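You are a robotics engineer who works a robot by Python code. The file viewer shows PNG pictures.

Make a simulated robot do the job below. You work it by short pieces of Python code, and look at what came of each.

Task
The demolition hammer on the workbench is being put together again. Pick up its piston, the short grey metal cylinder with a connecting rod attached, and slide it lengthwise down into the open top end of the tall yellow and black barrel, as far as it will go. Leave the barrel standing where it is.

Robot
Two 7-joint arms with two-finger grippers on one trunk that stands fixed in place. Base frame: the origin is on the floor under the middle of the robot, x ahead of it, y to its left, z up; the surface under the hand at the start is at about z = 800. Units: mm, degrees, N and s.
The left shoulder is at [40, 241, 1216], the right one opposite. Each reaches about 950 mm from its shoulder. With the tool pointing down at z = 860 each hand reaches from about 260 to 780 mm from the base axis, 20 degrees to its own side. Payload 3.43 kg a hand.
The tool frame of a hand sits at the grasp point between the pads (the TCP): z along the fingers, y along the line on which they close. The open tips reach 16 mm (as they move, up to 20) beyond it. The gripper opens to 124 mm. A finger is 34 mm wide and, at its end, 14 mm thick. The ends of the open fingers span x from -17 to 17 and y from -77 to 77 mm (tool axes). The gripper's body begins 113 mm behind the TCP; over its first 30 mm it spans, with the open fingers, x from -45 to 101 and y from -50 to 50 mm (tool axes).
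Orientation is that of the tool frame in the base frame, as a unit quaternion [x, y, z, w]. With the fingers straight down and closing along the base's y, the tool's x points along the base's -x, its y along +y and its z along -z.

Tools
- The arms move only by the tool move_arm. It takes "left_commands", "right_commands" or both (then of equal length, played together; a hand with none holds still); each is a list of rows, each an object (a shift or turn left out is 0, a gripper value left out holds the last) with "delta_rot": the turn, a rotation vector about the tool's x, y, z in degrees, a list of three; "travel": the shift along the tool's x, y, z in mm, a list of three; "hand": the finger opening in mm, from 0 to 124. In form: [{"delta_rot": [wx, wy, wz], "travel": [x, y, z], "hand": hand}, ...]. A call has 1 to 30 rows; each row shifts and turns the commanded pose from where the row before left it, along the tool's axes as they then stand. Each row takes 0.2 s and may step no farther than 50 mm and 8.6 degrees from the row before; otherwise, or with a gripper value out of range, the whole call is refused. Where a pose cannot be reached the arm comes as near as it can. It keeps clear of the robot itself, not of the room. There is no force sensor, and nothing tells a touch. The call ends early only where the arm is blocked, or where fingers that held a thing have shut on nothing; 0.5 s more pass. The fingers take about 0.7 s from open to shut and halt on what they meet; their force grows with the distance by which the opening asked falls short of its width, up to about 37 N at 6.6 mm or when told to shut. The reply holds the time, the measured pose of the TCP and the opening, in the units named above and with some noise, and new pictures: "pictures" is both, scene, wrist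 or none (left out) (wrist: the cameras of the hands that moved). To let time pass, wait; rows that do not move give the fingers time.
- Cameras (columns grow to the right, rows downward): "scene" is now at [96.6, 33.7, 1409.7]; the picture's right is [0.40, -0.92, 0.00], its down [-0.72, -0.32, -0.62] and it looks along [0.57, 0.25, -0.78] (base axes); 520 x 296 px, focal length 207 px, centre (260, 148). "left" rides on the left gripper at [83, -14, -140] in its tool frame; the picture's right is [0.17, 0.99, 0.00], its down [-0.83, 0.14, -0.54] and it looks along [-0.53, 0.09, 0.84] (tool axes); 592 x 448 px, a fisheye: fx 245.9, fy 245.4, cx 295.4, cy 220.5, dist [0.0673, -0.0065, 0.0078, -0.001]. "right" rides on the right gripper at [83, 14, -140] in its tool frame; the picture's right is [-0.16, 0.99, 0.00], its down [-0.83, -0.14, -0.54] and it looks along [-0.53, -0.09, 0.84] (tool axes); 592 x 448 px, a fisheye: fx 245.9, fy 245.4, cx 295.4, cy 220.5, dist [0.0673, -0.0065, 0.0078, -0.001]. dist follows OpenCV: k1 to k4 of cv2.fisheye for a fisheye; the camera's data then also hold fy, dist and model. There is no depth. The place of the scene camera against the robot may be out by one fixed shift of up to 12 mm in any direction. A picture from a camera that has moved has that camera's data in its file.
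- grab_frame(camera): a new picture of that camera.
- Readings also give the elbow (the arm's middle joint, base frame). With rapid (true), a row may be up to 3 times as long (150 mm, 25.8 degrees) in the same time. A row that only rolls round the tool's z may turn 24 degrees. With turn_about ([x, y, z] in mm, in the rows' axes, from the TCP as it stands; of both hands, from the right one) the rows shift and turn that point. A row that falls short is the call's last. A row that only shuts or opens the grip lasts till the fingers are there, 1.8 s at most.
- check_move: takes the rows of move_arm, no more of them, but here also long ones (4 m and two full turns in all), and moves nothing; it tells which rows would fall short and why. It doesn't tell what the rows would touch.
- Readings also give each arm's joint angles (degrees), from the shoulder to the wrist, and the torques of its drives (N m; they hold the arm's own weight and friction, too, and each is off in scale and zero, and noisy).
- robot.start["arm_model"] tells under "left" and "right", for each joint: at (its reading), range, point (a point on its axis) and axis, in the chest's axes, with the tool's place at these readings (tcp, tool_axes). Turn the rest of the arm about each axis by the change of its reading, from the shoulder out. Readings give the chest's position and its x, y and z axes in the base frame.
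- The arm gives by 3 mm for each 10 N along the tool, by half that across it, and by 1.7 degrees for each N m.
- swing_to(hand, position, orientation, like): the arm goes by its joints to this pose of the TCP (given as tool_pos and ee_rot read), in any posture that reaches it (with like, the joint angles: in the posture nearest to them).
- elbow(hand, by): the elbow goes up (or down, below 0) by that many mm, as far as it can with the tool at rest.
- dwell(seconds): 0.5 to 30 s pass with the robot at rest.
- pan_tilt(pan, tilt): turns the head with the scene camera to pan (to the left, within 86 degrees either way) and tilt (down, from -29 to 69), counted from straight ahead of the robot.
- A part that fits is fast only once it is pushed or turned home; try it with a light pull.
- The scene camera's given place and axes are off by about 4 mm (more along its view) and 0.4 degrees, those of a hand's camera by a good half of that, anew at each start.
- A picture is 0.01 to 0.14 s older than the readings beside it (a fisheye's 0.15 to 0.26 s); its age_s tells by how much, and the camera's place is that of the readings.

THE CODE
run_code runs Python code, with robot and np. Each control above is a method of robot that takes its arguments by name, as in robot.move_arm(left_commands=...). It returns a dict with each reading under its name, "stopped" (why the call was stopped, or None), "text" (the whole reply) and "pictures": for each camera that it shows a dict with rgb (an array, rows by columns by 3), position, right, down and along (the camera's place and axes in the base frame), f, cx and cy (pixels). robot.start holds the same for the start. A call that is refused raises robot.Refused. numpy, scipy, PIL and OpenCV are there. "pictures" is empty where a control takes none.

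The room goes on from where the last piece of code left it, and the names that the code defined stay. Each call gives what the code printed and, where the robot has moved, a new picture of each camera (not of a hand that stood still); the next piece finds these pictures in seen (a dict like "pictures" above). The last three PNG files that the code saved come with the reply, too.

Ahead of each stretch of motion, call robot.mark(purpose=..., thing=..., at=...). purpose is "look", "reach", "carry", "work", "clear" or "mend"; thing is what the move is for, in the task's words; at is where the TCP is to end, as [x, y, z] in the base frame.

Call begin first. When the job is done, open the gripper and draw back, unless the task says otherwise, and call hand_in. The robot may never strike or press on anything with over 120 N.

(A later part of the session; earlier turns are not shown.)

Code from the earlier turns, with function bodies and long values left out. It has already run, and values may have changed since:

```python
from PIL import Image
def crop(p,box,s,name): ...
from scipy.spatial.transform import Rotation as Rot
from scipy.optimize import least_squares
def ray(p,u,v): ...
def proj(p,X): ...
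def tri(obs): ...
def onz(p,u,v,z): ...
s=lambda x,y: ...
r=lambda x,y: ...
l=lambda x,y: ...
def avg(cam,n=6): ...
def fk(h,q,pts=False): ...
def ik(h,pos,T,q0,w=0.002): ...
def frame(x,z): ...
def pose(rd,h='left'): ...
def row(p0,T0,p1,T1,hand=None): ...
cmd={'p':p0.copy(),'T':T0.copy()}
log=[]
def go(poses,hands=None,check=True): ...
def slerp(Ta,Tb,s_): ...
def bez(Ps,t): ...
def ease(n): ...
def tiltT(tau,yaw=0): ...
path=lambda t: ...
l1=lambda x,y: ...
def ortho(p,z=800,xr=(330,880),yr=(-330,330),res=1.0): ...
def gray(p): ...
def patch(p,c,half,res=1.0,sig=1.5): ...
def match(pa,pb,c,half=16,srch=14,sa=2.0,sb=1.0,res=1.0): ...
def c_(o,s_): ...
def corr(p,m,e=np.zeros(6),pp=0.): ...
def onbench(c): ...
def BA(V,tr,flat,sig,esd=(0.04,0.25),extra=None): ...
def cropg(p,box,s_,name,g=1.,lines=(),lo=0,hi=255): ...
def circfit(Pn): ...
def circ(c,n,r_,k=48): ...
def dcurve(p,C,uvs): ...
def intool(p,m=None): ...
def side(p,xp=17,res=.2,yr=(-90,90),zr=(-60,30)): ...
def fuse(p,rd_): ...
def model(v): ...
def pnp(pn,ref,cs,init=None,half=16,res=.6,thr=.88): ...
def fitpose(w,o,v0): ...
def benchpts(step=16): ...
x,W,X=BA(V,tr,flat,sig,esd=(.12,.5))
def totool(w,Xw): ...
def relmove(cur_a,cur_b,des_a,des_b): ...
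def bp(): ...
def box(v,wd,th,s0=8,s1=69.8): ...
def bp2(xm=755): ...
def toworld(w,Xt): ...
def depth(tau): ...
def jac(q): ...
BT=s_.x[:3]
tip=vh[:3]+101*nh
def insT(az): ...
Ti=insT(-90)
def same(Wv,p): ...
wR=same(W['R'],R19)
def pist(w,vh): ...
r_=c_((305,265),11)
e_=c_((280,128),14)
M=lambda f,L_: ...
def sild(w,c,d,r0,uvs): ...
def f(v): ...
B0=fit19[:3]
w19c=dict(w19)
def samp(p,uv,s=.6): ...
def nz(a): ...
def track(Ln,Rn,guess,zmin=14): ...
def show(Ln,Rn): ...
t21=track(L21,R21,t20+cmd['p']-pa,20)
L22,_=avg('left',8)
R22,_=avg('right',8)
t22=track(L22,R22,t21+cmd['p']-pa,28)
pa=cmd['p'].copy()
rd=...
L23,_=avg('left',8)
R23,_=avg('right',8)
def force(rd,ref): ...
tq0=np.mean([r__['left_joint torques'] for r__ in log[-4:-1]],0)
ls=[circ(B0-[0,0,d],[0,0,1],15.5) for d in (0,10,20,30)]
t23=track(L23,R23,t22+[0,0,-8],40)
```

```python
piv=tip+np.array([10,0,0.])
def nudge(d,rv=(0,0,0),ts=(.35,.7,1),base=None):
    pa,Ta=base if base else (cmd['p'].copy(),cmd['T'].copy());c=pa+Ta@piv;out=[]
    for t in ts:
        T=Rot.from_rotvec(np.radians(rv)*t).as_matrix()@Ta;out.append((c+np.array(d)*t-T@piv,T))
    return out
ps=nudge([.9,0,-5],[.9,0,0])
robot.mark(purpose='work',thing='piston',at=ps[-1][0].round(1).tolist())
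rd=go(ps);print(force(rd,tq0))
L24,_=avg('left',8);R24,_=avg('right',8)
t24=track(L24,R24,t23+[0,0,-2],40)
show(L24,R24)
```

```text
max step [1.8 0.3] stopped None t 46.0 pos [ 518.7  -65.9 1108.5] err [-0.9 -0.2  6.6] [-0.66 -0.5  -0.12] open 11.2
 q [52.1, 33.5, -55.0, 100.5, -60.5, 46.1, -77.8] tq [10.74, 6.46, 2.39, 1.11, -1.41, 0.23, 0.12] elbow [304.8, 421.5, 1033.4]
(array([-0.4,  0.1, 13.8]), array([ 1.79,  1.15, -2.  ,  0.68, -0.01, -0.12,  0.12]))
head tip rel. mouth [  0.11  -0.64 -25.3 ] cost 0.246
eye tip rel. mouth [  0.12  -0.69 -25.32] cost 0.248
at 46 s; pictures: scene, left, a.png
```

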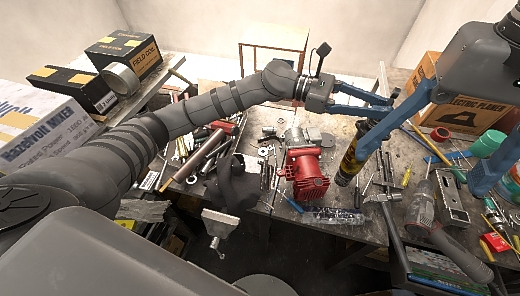

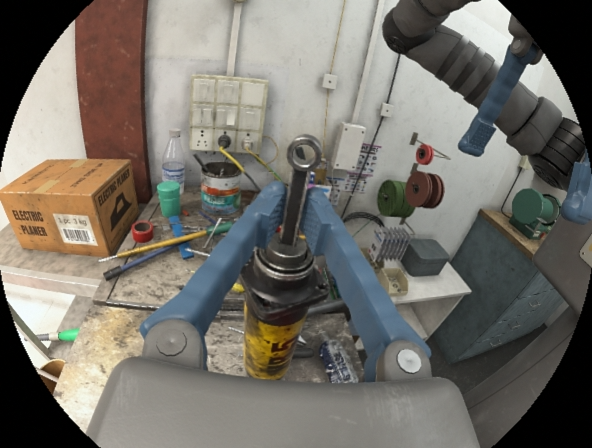

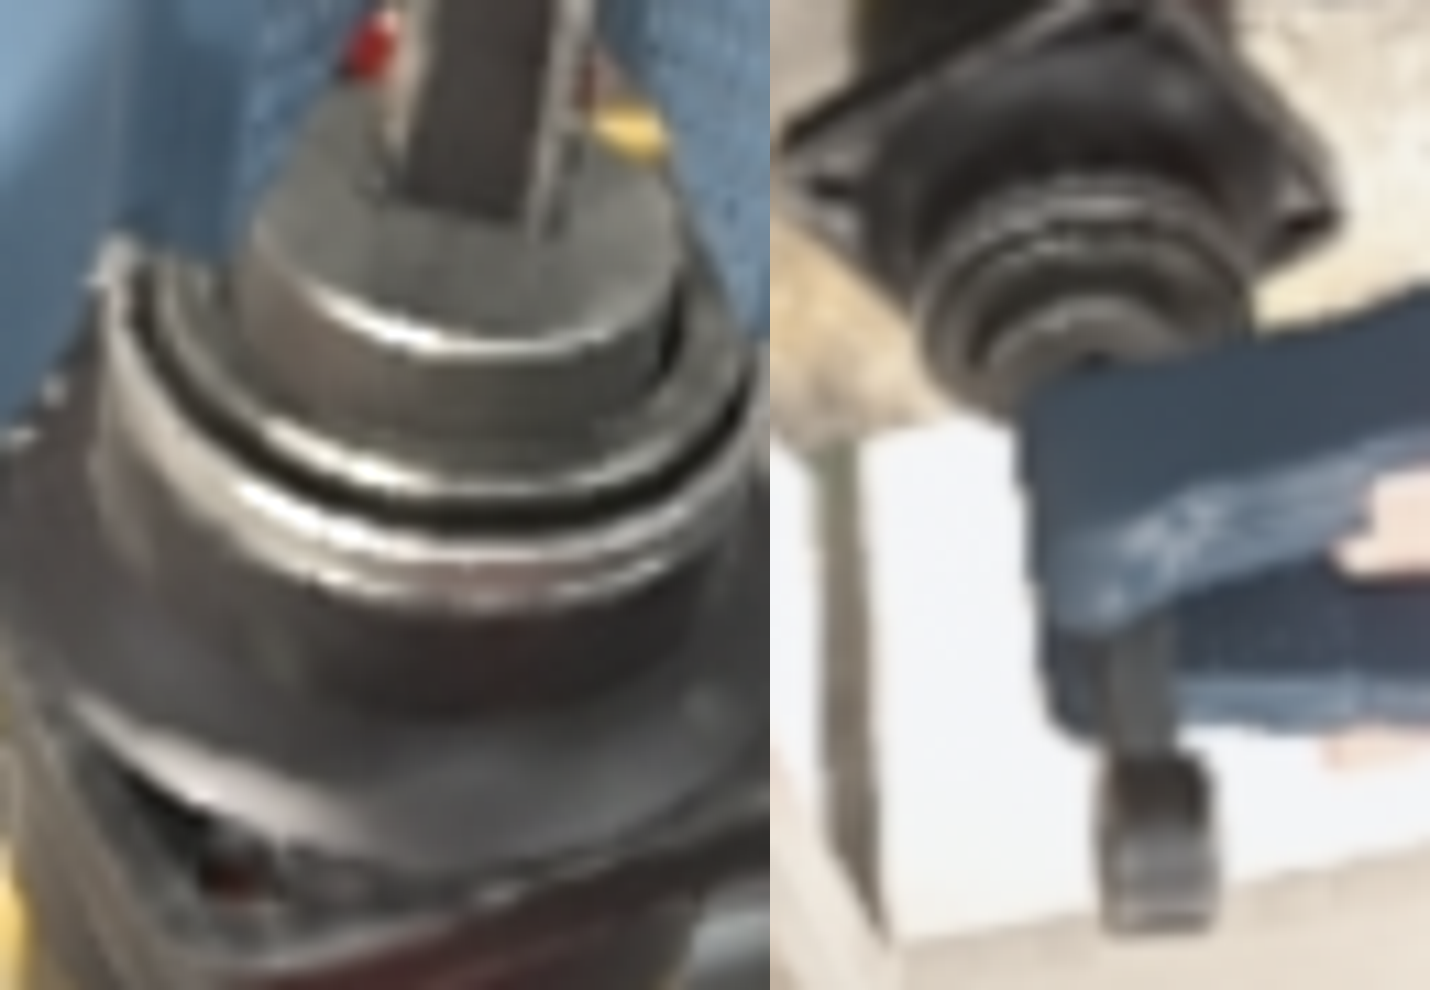

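```python
robot.mark(purpose='work',thing='piston',at=(cmd['p']+[0,.5,-15]).round(1).tolist())
rd=go(nudge([-.1,.4,-8],[-.2,.2,0]));F=force(rd,tq0);print(F)
if rd['stopped'] is None and F[0][2]<19:
    rd=go(nudge([0,0,-7]),check=False);F=force(rd,tq0);print(F)
L25,_=avg('left',8);R25,_=avg('right',8)
t25=track(L25,R25,t24+[0,0,rd['left_tool_pos'][2]-1108.2],45)
show(L25,R25)
```

```text
max step [2.8 0.1] stopped None t 47.0 pos [ 518.6  -66.3 1100.1] err [-1.  -1.2  6.2] [-0.51 -0.07 -0.06] open 11.2
 q [51.1, 33.3, -54.9, 99.8, -60.2, 46.5, -79.0] tq [9.7, 6.61, 2.86, 1.09, -1.35, 0.14, 0.02] elbow [300.8, 420.4, 1029.8]
(array([-0.2, -0.4, 13.8]), array([ 0.81,  1.04, -1.61,  0.78,  0.08, -0.18,  0.02]))
max step [2.5 0. ] stopped None t 48.3 pos [ 518.5  -65.  1090.2] err [-1.1  0.1  3.3] [-0.57 -0.13 -0.11] open 11.2
 q [50.2, 33.2, -54.8, 99.6, -60.1, 46.7, -80.1] tq [10.34, 6.98, 2.22, 1.26, -1.41, 0.24, 0.07] elbow [297.2, 421.1, 1022.5]
(array([ 0.5, -0.9, 14. ]), array([ 1.6 ,  1.3 , -2.13,  0.87,  0.03, -0.17,  0.07]))
head tip rel. mouth [ -1.4  -10.4  -50.33] cost 0.657
eye tip rel. mouth [ -0.92  -0.57 -42.15] cost 0.632
at 48 s; pictures: scene, left, a.png
```

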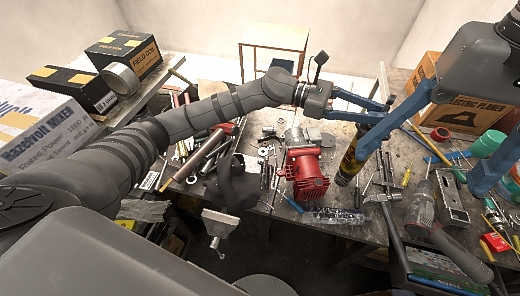

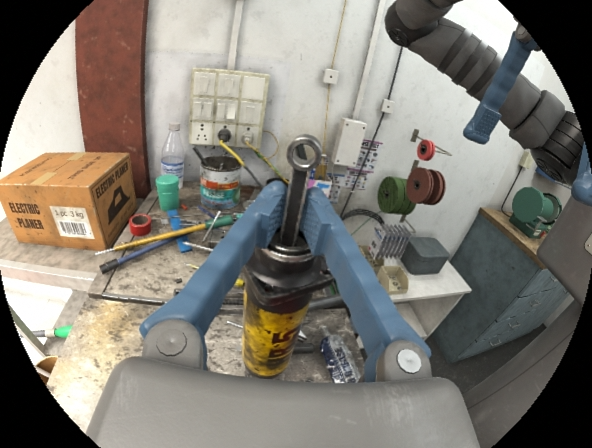

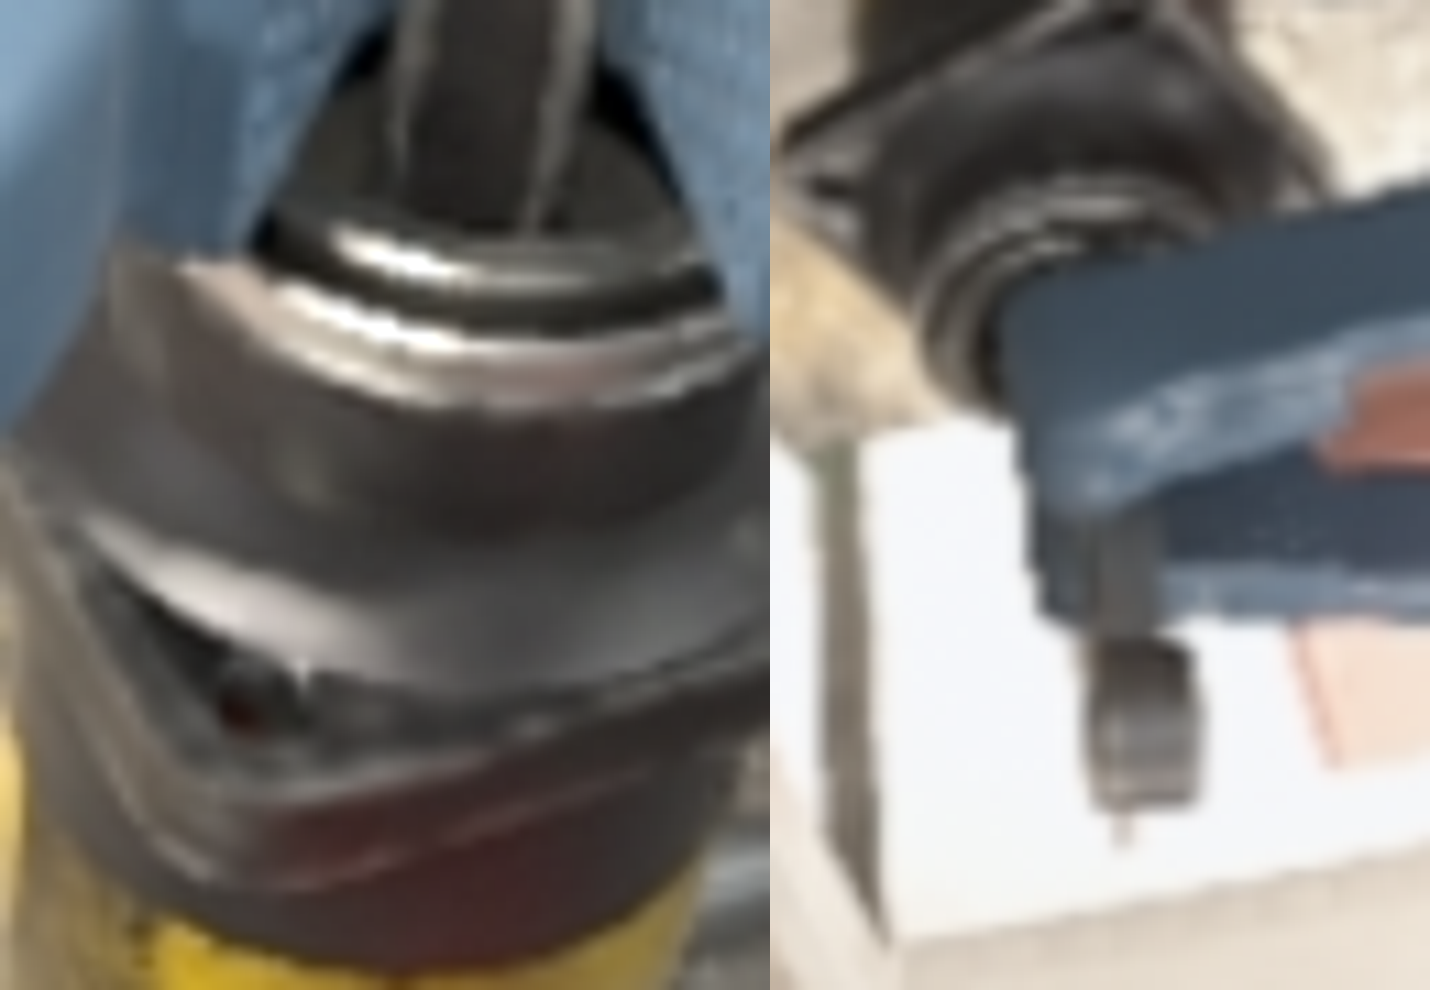

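```python
pa,Ta=cmd['p'].copy(),cmd['T'].copy();pb=np.array([518.8,-64.9,1093.5]);print(pa)
robot.mark(purpose='reach',thing='top of the connecting rod',at=[518.8,-63.5,1164])
rd=go([(pa+(pb-pa)*t,slerp(Ta,Ti,t)) for t in (.55,1,1)],[0,0,32]);print(force(rd,tq0))
L26,_=avg('left',8);R26,_=avg('right',8)
Image.fromarray(np.hstack([cropg(L26,(235,125,345,315),6,None,g=.8,hi=220),cropg(R26,(300,245,360,340),12,None,g=.8)])).save('a.png')
```

```text
[ 519.62714086  -65.13041847 1086.86202231]
max step [3.7 0.4] stopped None t 49.4 pos [ 517.8  -65.9 1092.4] err [-1.  -1.  -1.1] [ 0.13  0.19 -0.23] open 32.7
 q [50.2, 33.3, -54.8, 99.8, -60.2, 46.5, -79.8] tq [15.89, 4.13, 9.87, 4.16, 0.51, -0.11, 0.09] elbow [297.2, 422.9, 1024.6]
(array([ 0.7, -2. ,  0.6]), array([ 0.73,  0.64, -0.83,  0.59, -0.04, -0.08,  0.09]))
at 49 s; pictures: scene, left, a.png
```

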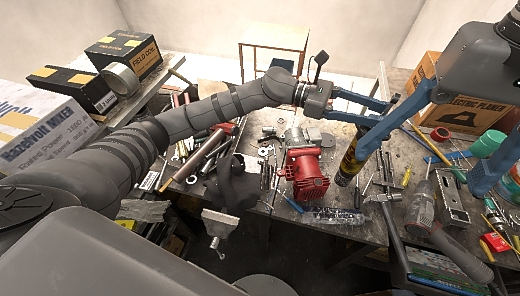

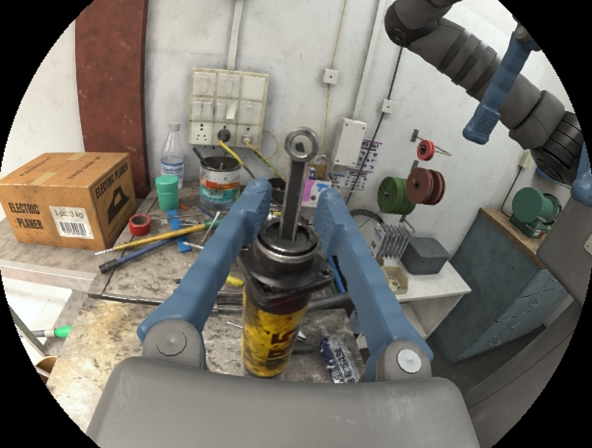

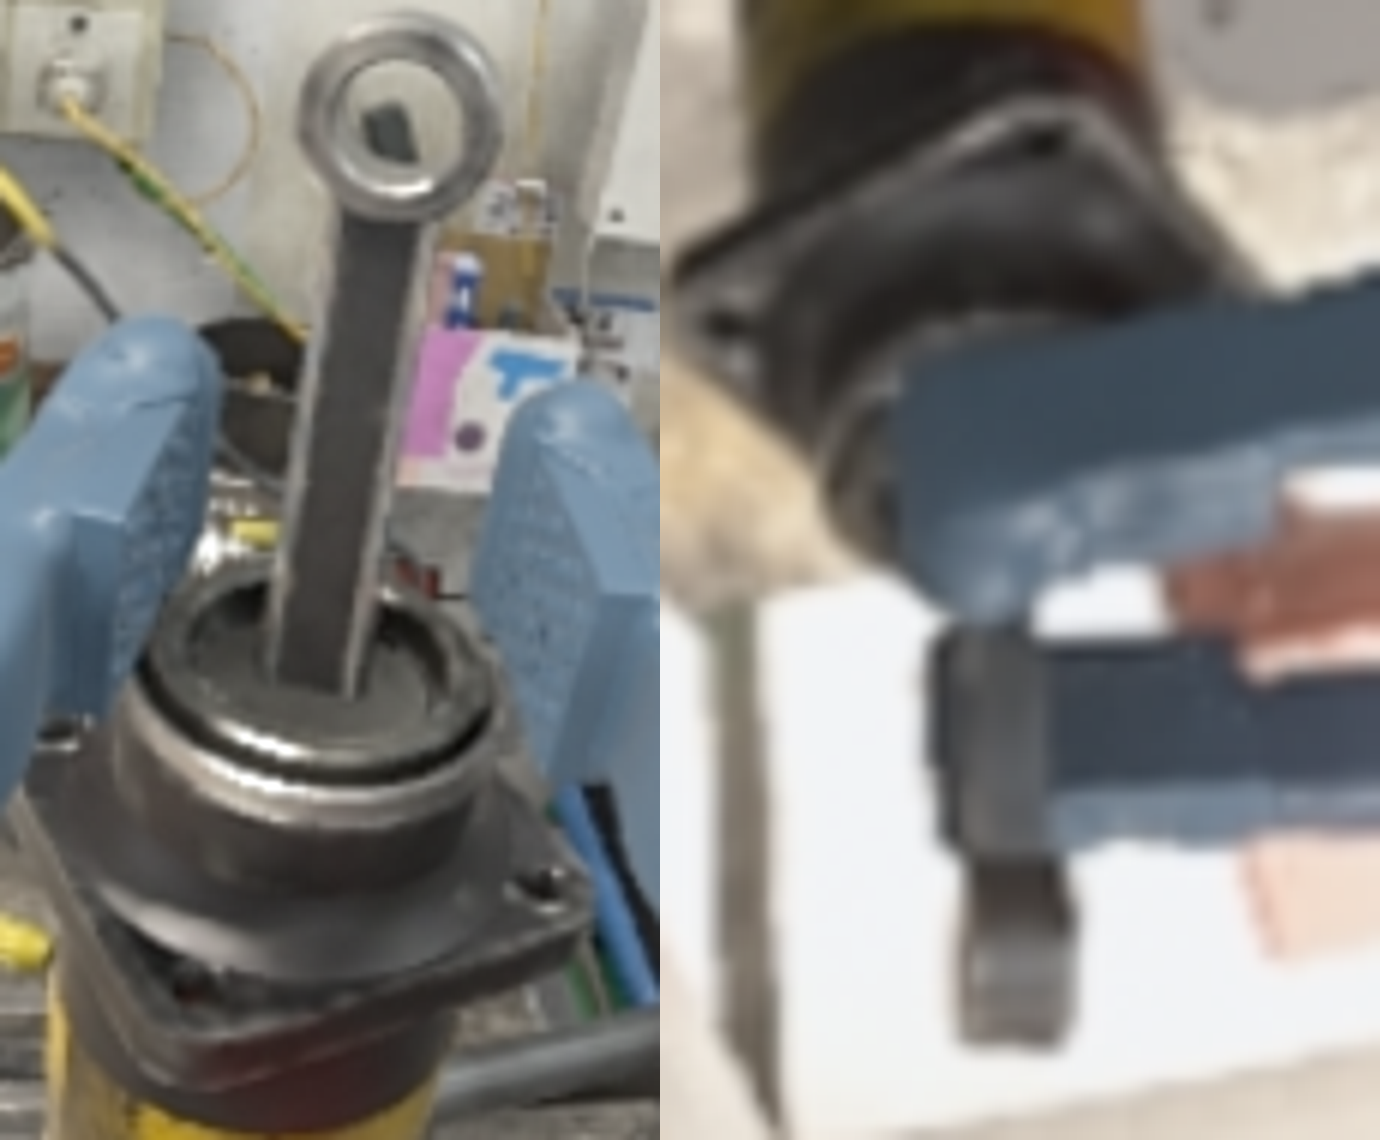

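```python
q_=c_((235,125),6);rr_=c_((300-55,245),12)
it=intool(L26)
def eye_tool(uv,z=-1.2):
    o,d=ray(it,*uv);return (o+d*(z-o[2])/d[2]).round(2)
print('before',eye_tool(e_(337,381)),'now',eye_tool(q_(400,126)))
def onx(w,uv,xx):
    o,d=ray(w,*uv);return (o+d*(xx-o[0])/d[0])
def eyeR(uv):
    # centre of the eye from the top of its outline in the right camera
    o,d=ray(wR,*uv);p_=onx(wR,uv,B0[0]);p_[2]-=10.3/np.hypot(d[0],d[1]);return (p_-B0).round(2)
print('R19',eyeR(r_(386,1170)),'R24',eyeR(c_((230,255),11)(1158,937)),'R25',eyeR(c_((230,255),11)(1145,811)),'R26',eyeR(rr_(1012,1049)))
```

```text
before [41.61 -0.87 -1.2 ] now [46.87 -3.24 -1.2 ]
R19 [  0.     0.26 118.21] R24 [ 0.   -0.94 76.89] R25 [ 0.   -0.65 60.12] R26 [ 0.   -7.02 64.83]
at 49 s; pictures: none, as the robot has not moved
```

```python
pa=cmd['p'].copy();pb=pa+[.7,-5,51.5]
robot.mark(purpose='reach',thing='eye of the connecting rod',at=pb.round(1).tolist())
rd=go([(pa+(pb-pa)*t,Ti) for t in (.15,.45,.75,.93,1)]);print(force(rd,tq0))
L27,_=avg('left',8);R27,_=avg('right',8)
def show2(Ln,Rn): Image.fromarray(np.hstack([cropg(Ln,(240,165,335,325),7,None,g=.8,hi=220),cropg(Rn,(300,255,360,360),11,None,g=.8)[:1120]])).save('a.png')
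show2(L27,R27)
print((proj(it,np.array([[-6,-1,.5]]))+.5-[240,165])*7)
```

```text
max step [15.5  0. ] stopped None t 51.0 pos [ 519.2  -69.4 1143.4] err [-0.3  0.5 -1.6] [ 0.13  0.19 -0.23] open 32.7
 q [55.9, 33.6, -55.0, 102.0, -61.1, 44.8, -71.7] tq [16.26, 2.81, 10.84, 3.25, 0.58, -0.21, 0.01] elbow [313.2, 424.9, 1050.8]
(array([-0.3, -0.5, -0.3]), array([ 0.59, -0.08, -0.19, -0.3 , -0.02,  0.07,  0.01]))
[[357.61622777 392.62222642]]
at 51 s; pictures: scene, left, a.png
```

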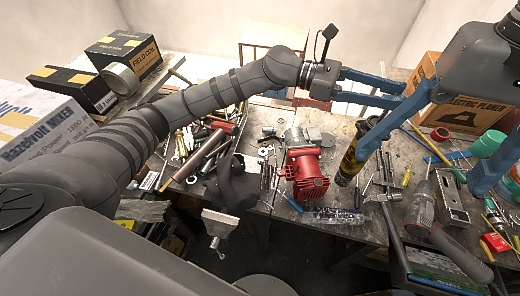

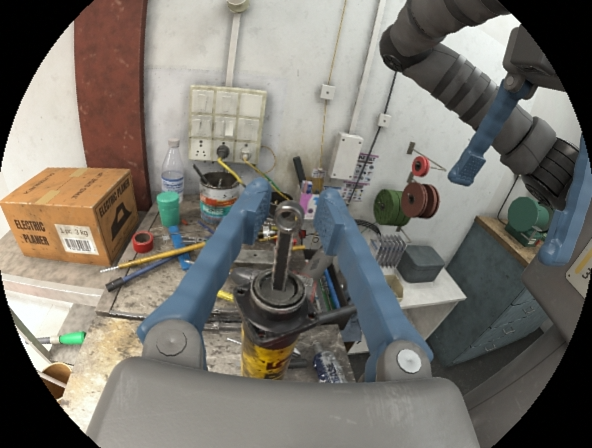

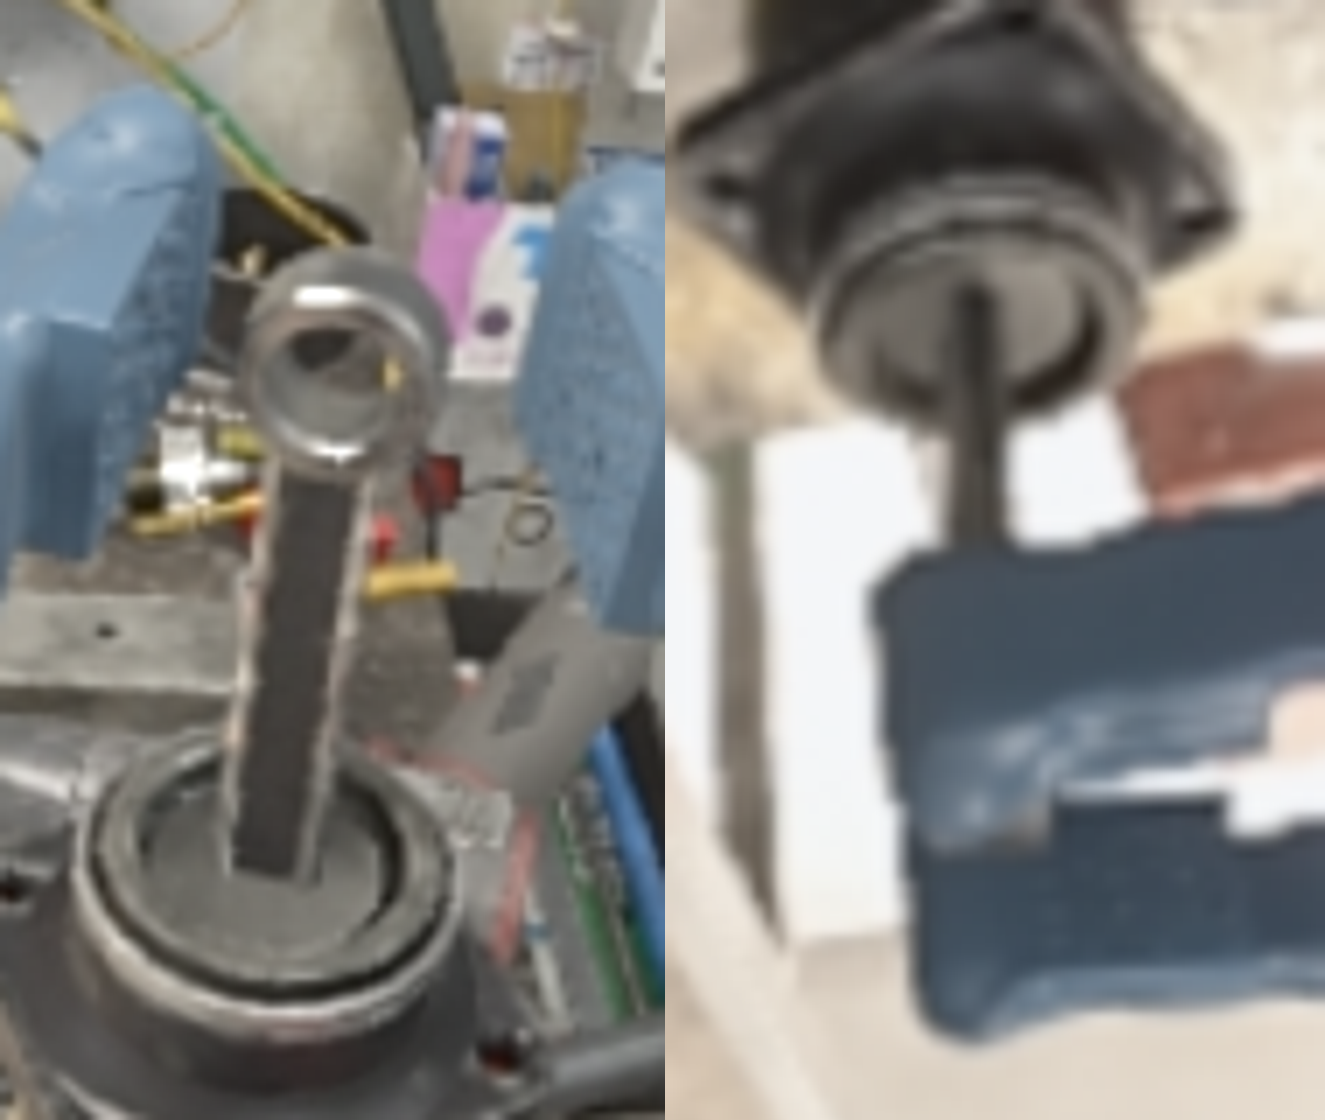

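```python
robot.mark(purpose='reach',thing='eye of the connecting rod',at=cmd['p'].round(1).tolist())
rd=go([(cmd['p'],Ti)],[0],check=False);print(force(rd,tq0))
L28,_=avg('left',4)
if 16<rd['left_opening']<24:
    pa=cmd['p'].copy()
    robot.mark(purpose='work',thing='piston',at=(pa+[.3,7,-50]).round(1).tolist())
    rd=go([(pa+d,Ti) for d in ([0,2.5,-.7],[0,5.3,-2.5],[.2,7,-5.5],[.3,7,-9],[.3,7,-12])]);print(force(rd,tq0))
L29,_=avg('left',8);R29,_=avg('right',8)
show2(L29,R29)
Image.fromarray(np.hstack([cropg(p_,(265,185,320,250),10,None,g=.8) for p_ in (L28,L29)])).save('b.png')
```

```text
max step [0. 0.] stopped None t 51.7 pos [ 519.2  -69.4 1143.5] err [-0.3  0.5 -1.5] [ 0.13  0.19 -0.23] open 20.6
 q [55.9, 33.6, -55.0, 102.0, -61.1, 44.8, -71.7] tq [15.71, 3.23, 10.21, 3.52, 0.46, -0.22, 0.07] elbow [313.2, 424.9, 1050.8]
(array([-0.3, -0.4,  0.6]), array([ 0.48,  0.21, -0.38,  0.12, -0.02, -0.01,  0.07]))
max step [3.5 0. ] stopped None t 53.2 pos [ 519.5  -63.7 1138.6] err [-0.3 -0.8  5.6] [-0.33 -0.04 -0.23] open 20.6
 q [54.4, 34.0, -54.1, 101.7, -60.4, 45.8, -74.0] tq [10.13, 6.52, 2.56, 1.08, -1.35, 0.26, 0.0] elbow [310.1, 425.5, 1047.9]
(array([-1. , -0.1, 14. ]), array([ 1.23,  1.09, -1.8 ,  0.67,  0.06, -0.15, -0.  ]))
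at 53 s; pictures: scene, left, a.png, b.png
```

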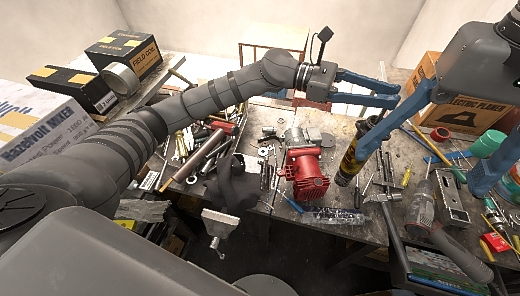

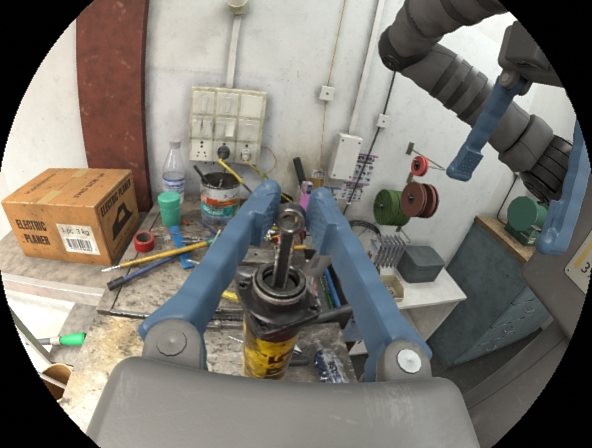

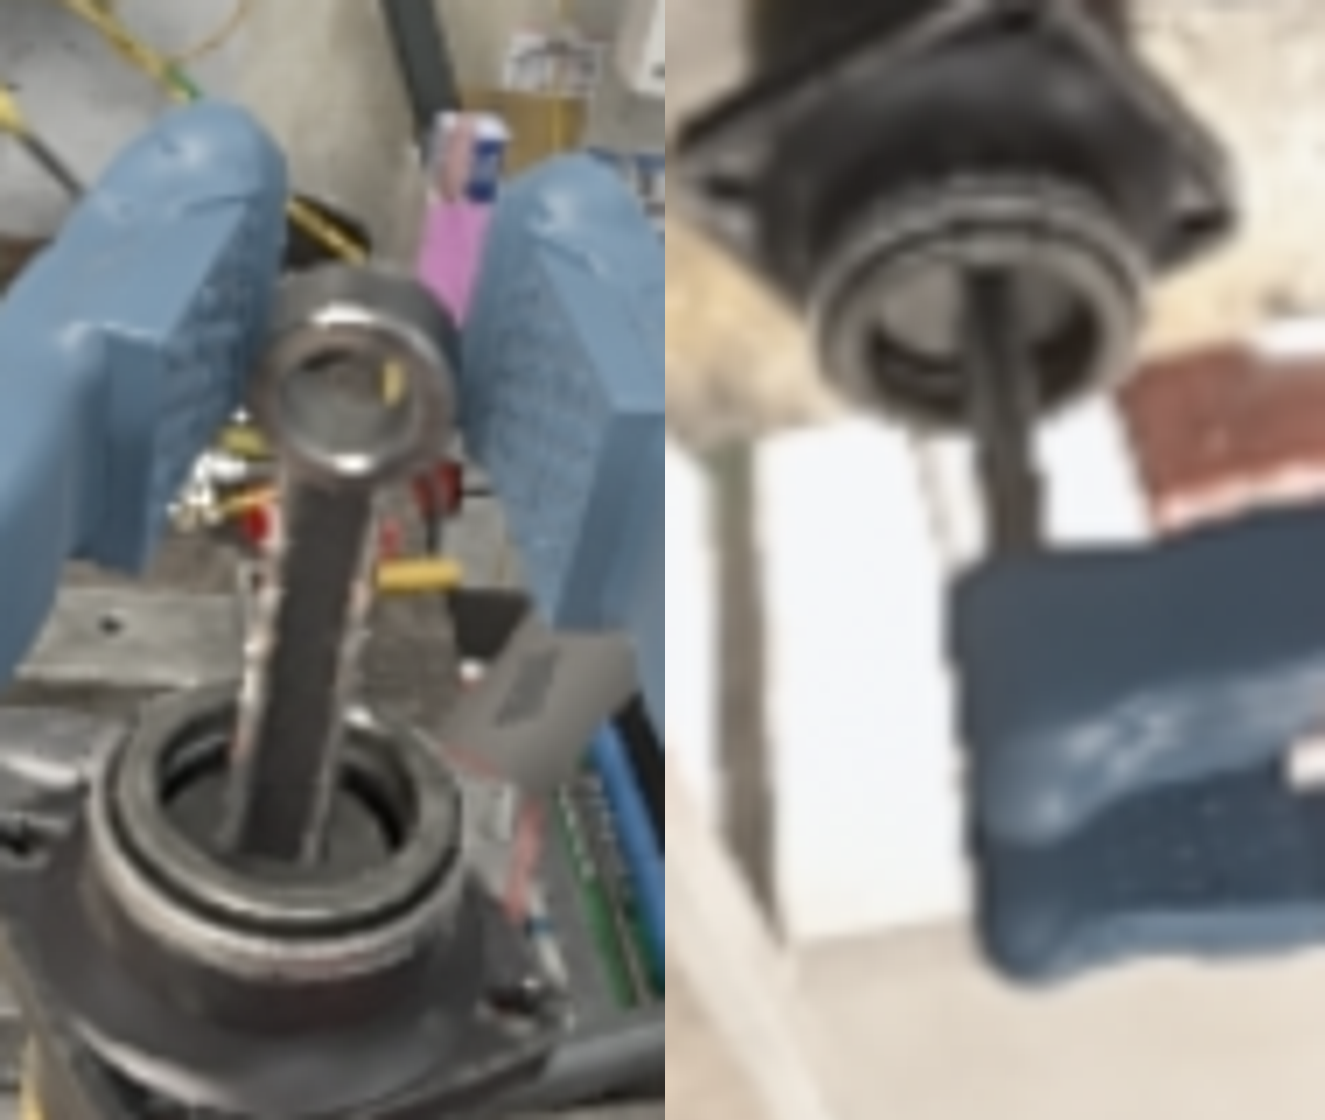

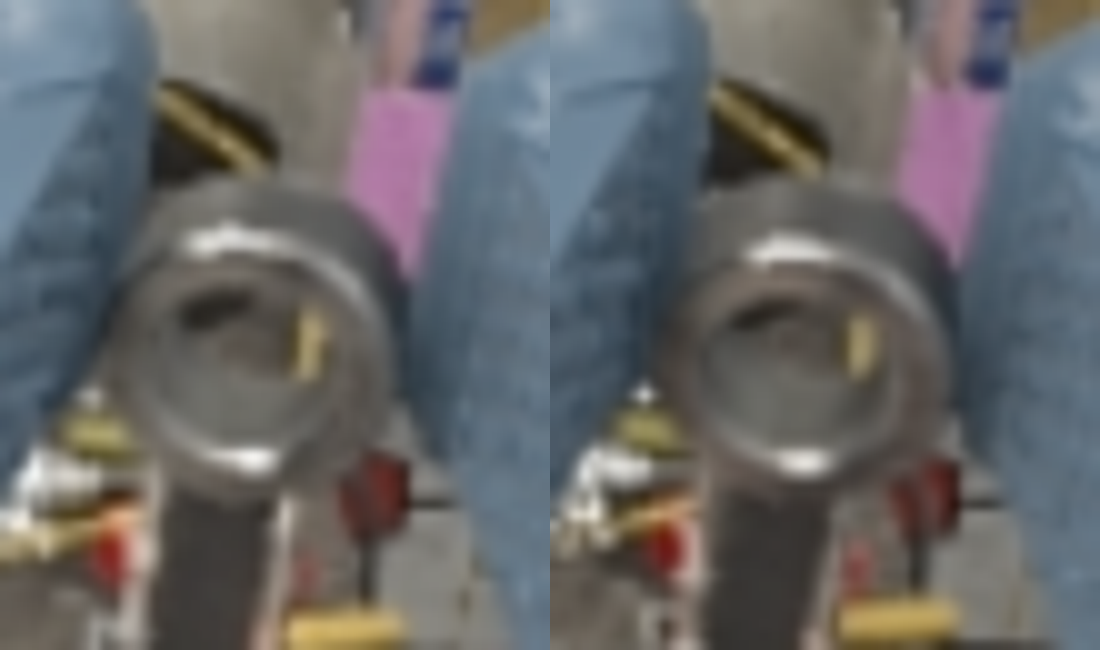

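```python
robot.mark(purpose='work',thing='piston',at=[519.5,-63.5,1094])
zprev=rd['left_tool_pos'][2]
while True:
    st=min(10,cmd['p'][2]-1090.5)
    if st<2: break
    pa=cmd['p'].copy()
    rd=go([(pa+[0,0,-st*t],Ti) for t in (.35,.7,1)],check=False);F=force(rd,tq0)[0];z=rd['left_tool_pos'][2]
    print('   F',F,'advanced',round(zprev-z,1),'depth',round(37+1143.5-z,1))
    if rd['stopped'] or F[2]>19 or abs(F[0])>3.5 or abs(F[1])>4 or zprev-z<.5*st or rd['left_opening']<17: break
    zprev=z
L30,_=avg('left',8);R30,_=avg('right',8)
show2(L30,R30)
Image.fromarray(np.hstack([cropg(p_,(265,185,320,250),10,None,g=.8) for p_ in (L29,L30)])).save('b.png')
```

```text
max step [3.5 0. ] stopped None t 54.4 pos [ 518.4  -63.1 1128. ] err [-1.4 -0.2  5. ] [-0.44  0.07 -0.23] open 20.6
 q [53.3, 33.8, -54.0, 101.3, -60.3, 46.0, -75.4] tq [10.06, 7.27, 2.96, 0.68, -1.43, 0.29, -0.09] elbow [302.9, 424.9, 1039.9]
   F [-0.7 -1.9 14.2] advanced 10.6 depth 52.5
max step [3.5 0. ] stopped None t 55.4 pos [ 518.4  -63.9 1117.7] err [-1.4 -1.   4.7] [-0.44 -0.04 -0.11] open 20.6
 q [52.1, 33.6, -54.0, 100.9, -60.2, 46.3, -76.9] tq [10.36, 8.44, 2.32, 0.99, -1.5, 0.38, 0.09] elbow [303.1, 423.7, 1036.0]
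   F [ 0.2 -3.7 14.7] advanced 10.3 depth 62.8
max step [3.5 0. ] stopped None t 56.3 pos [ 516.8  -63.8 1109.6] err [-3.  -0.9  6.6] [-0.56 -0.16 -0.11] open 20.1
 q [51.2, 33.5, -53.9, 100.5, -60.2, 46.6, -78.3] tq [9.71, 7.24, 2.45, 1.1, -1.42, 0.33, 0.0] elbow [301.2, 420.4, 1030.9]
   F [ 0.4 -1.6 14.5] advanced 8.1 depth 70.9
max step [3.5 0. ] stopped None t 57.3 pos [ 519.2  -63.2 1099. ] err [-0.6 -0.3  6. ] [-0.39  0.02 -0.29] open 20.1
 q [50.1, 33.3, -53.9, 99.8, -60.1, 47.1, -79.9] tq [9.71, 8.71, 2.06, 1.37, -1.59, 0.1, 0.05] elbow [296.8, 420.7, 1026.8]
   F [ 0.2 -3.  15. ] advanced 10.6 depth 81.5
max step [0.9 0. ] stopped None t 58.2 pos [ 518.5  -64.1 1095.5] err [-1.3 -1.2  5. ] [-0.56  0.19 -0.23] open 20.1
 q [49.9, 33.1, -53.9, 99.6, -60.1, 47.2, -80.2] tq [10.72, 7.49, 2.43, 0.61, -1.64, 0.09, 0.01] elbow [294.2, 418.3, 1020.9]
   F [-0.5 -1.3 14.5] advanced 3.5 depth 85.0
at 58 s; pictures: scene, left, a.png, b.png
```

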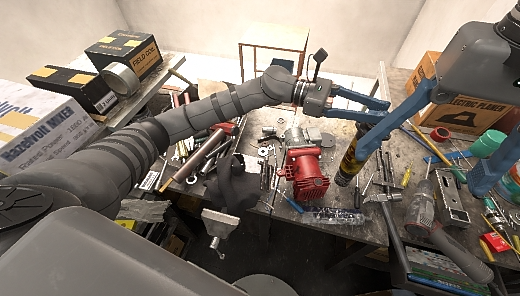

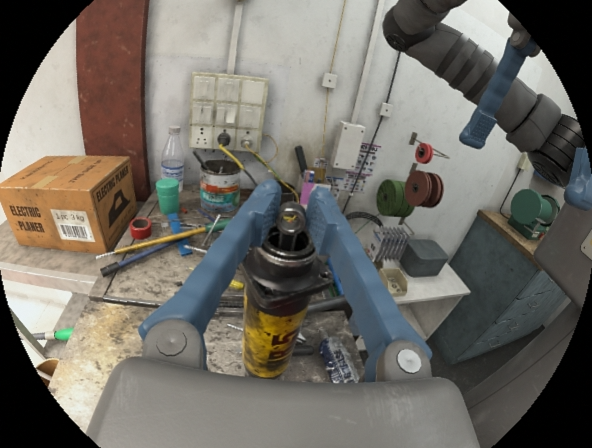

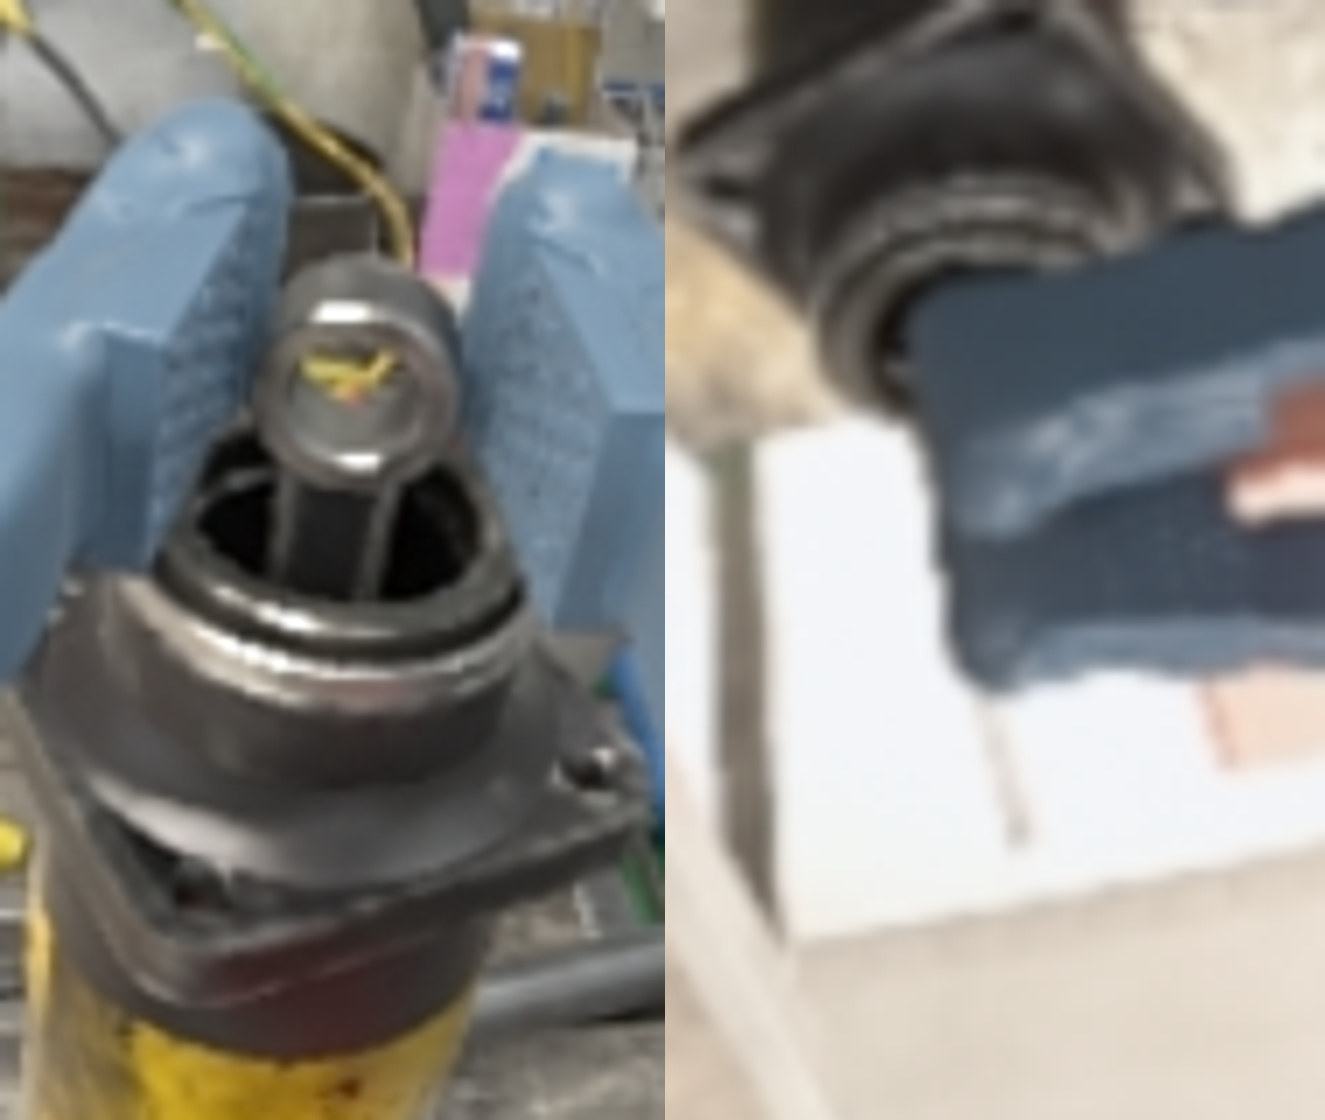

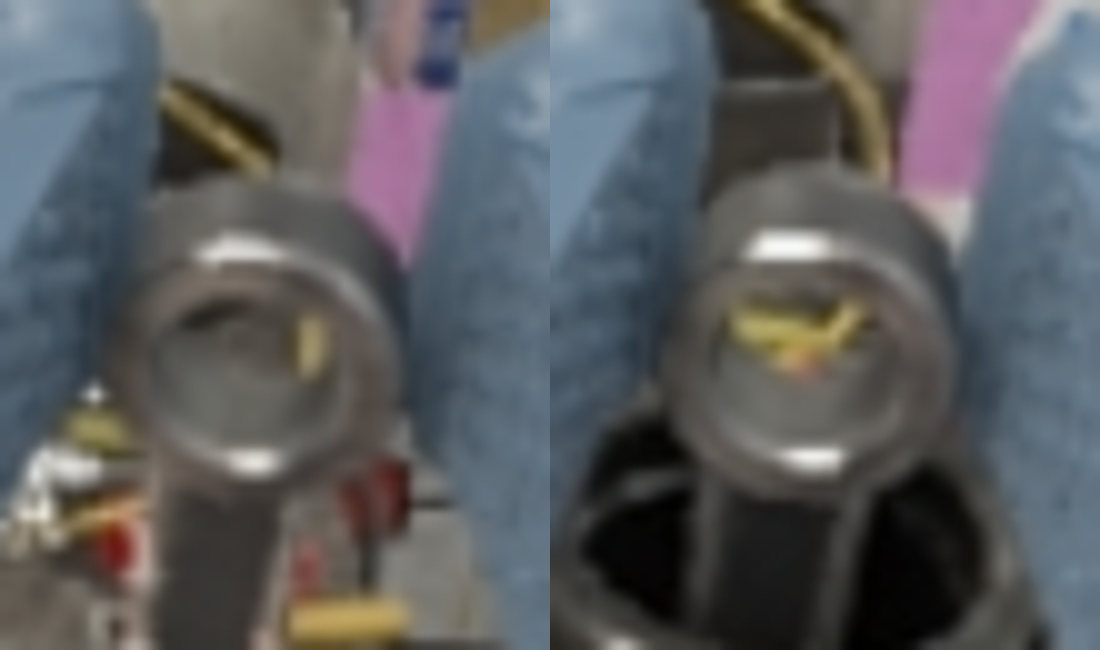

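```python
pa=cmd['p'].copy()
robot.mark(purpose='reach',thing='top of the connecting rod',at=(pa+[-.5,0,36]).round(1).tolist())
rd=go([(pa+[-.4,0,3],Ti)]*2,[0,29],check=False)
if rd['left_opening']>26:
    pa=cmd['p'].copy()
    rd=go([(pa+[0,0,33*t],Ti) for t in (.2,.55,.87,1)],check=False);print(force(rd,tq0))
L31,_=avg('left',8);R31,_=avg('right',8)
Image.fromarray(np.hstack([cropg(L31,(250,190,325,295),10,None,g=.8,hi=220)[:1040],cropg(R31,(303,255,358,335),13,None,g=.8)])).save('a.png')
```

```text
max step [3. 0.] stopped None t 59.1 pos [ 520.4  -63.5 1091. ] err [ 1.  -0.6 -2.5] [ 0.01  0.07 -0.23] open 29.2
 q [49.9, 33.3, -54.2, 99.5, -60.4, 47.2, -80.2] tq [15.03, 2.78, 10.21, 4.42, 0.64, -0.18, 0.09] elbow [297.3, 420.2, 1021.3]
max step [11.6  0. ] stopped None t 60.5 pos [ 519.5  -64.2 1124.5] err [ 0.1 -1.3 -2. ] [ 0.01  0.19 -0.34] open 29.2
 q [53.3, 33.8, -54.2, 101.2, -60.9, 46.3, -75.2] tq [15.96, 3.17, 10.72, 4.12, 0.58, -0.2, 0.09] elbow [303.6, 421.9, 1041.0]
(array([ 0.2, -0.7, -0.3]), array([ 0.34,  0.3 , -0.25,  0.37, -0.06, -0.04,  0.09]))
at 61 s; pictures: scene, left, a.png
```

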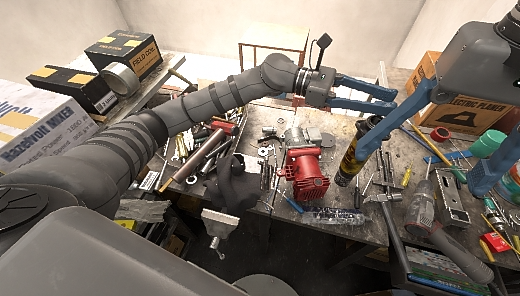

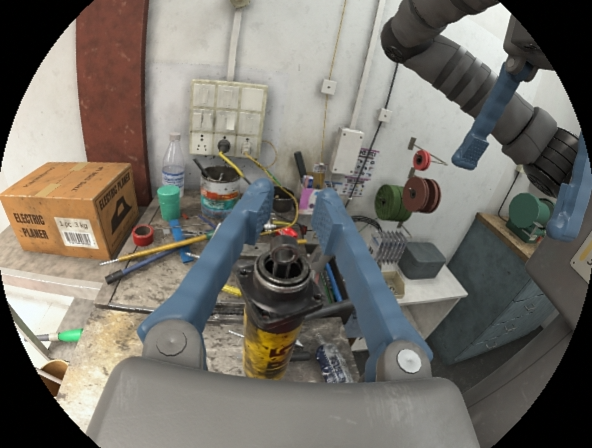

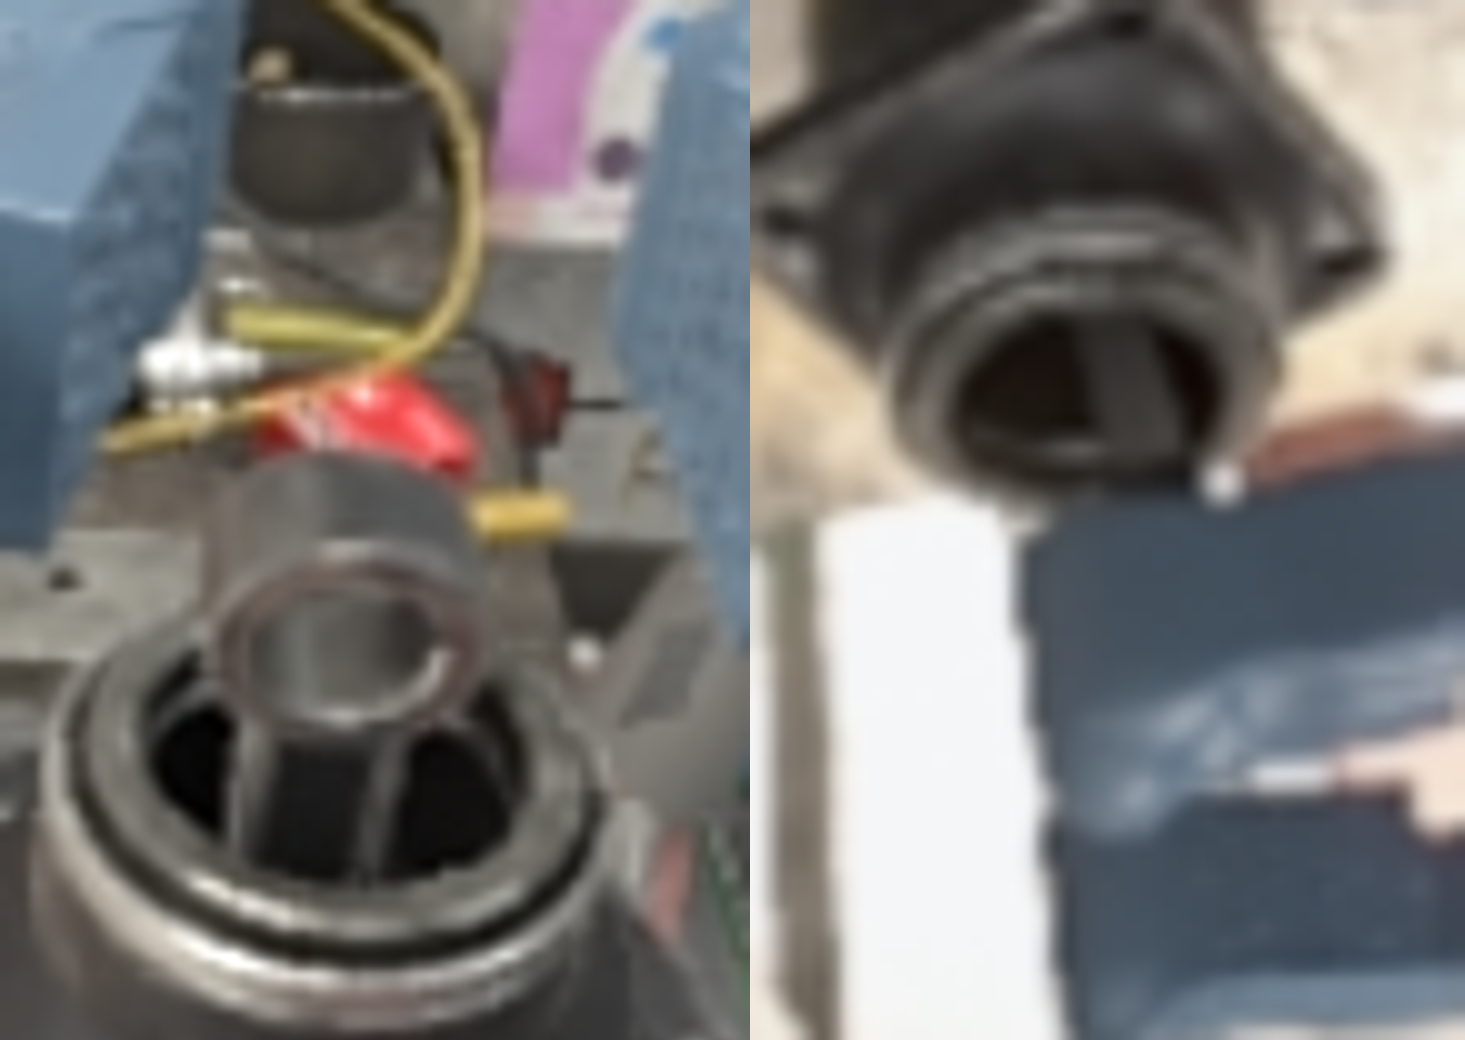

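```python
def handpos(Ln,uvs,zguess):
    # barrel mouth in the tool frame from its groove and inner edge, radius known
    f=lambda c:np.r_[dcurve(it,circ(c,[1,0,0],15.66),uvs['mouth']),dcurve(it,circ(c+[-2.17,0,0],[1,0,0],21.08),uvs['groove']),(c[2]-zguess)/2]
    s_=least_squares(f,[-50,0,zguess]);return s_.x.round(2),s_.fun.std().round(2)
k_=c_((250,190),10);k2=c_((303-750/13,255),13)
mt,res=handpos(L31,dict(mouth=M(k_,[(190,655),(150,700),(140,750),(165,815),(230,870),(320,895),(420,885),(500,835),(530,770),(515,705)]),
   groove=M(k_,[(120,650),(75,730),(85,820),(150,900),(250,952),(360,965),(470,942),(560,880),(595,810)])),5.8)
print('mouth in tool',mt,res)
ro=[(onx(wR,k2(*p),B0[0])-B0).round(1) for p in ((1115,330),(1135,400),(1148,450))];print('rod',ro)
ye=ro[1][1]*1.2
ez=mt[2]-ye;E=eye_tool(k_(345,647),ez-5.7);print('eye front centre',E,'centre z',ez,'above rim',E[0]-mt[0],'depth',101.8-(E[0]-mt[0]))
```

```text
mouth in tool [-51.    -0.14   4.54] 0.48
rod [array([  0. ,   4.3, -10.9]), array([0. , 5.3, 0. ]), array([0. , 5.9, 7.6])]
eye front centre [-29.72  -1.87  -7.52] centre z -1.8199999999999994 above rim 21.28 depth 80.52
at 61 s; pictures: none, as the robot has not moved
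```

```python
pa=cmd['p'].copy()
robot.mark(purpose='reach',thing='top of the connecting rod',at=(pa+[.8,6,0]).round(1).tolist())
rd=go([(pa+[.4,3,0],Ti),(pa+[.8,6,0],Ti)],[0,0],check=False)
if rd['left_opening']<3:
    robot.mark(purpose='work',thing='piston',at=[519.5,-63,1092])
    rd=go([(pa+d,Ti) for d in ([.8,6,-3],[.8,6,-6.5],[.7,4.5,-10],[.5,2,-13],[.4,0,-16])],check=False);print(force(rd,tq0))
L32,_=avg('left',8);R32,_=avg('right',8)
def show3(Ln,Rn): Image.fromarray(np.hstack([cropg(Ln,(250,180,325,285),10,None,g=.8,hi=220)[:1040],cropg(Rn,(303,255,358,335),13,None,g=.8)])).save('a.png')
show3(L32,R32)
```

```text
max step [3. 0.] stopped None t 61.7 pos [ 519.5  -58.1 1125.6] err [-0.7 -1.2 -0.9] [ 0.01  0.07 -0.23] open 0.0
 q [53.1, 34.4, -53.7, 101.2, -60.5, 46.9, -75.7] tq [15.31, 4.01, 10.39, 3.81, 0.52, -0.17, 0.08] elbow [303.9, 427.6, 1039.7]
max step [3.9 0. ] stopped None t 63.1 pos [ 519.4  -63.9 1116. ] err [-0.4 -1.   5.5] [-0.33 -0.27 -0.23] open 0.0
 q [51.8, 33.3, -53.8, 100.7, -60.6, 46.6, -77.4] tq [10.12, 6.18, 2.38, 1.69, -1.24, 0.35, 0.13] elbow [305.5, 421.7, 1030.8]
(array([ 0.4,  0.3, 13.6]), array([ 1.14,  1.2 , -1.93,  0.77,  0.08, -0.18,  0.13]))
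at 63 s; pictures: scene, left, a.png
```

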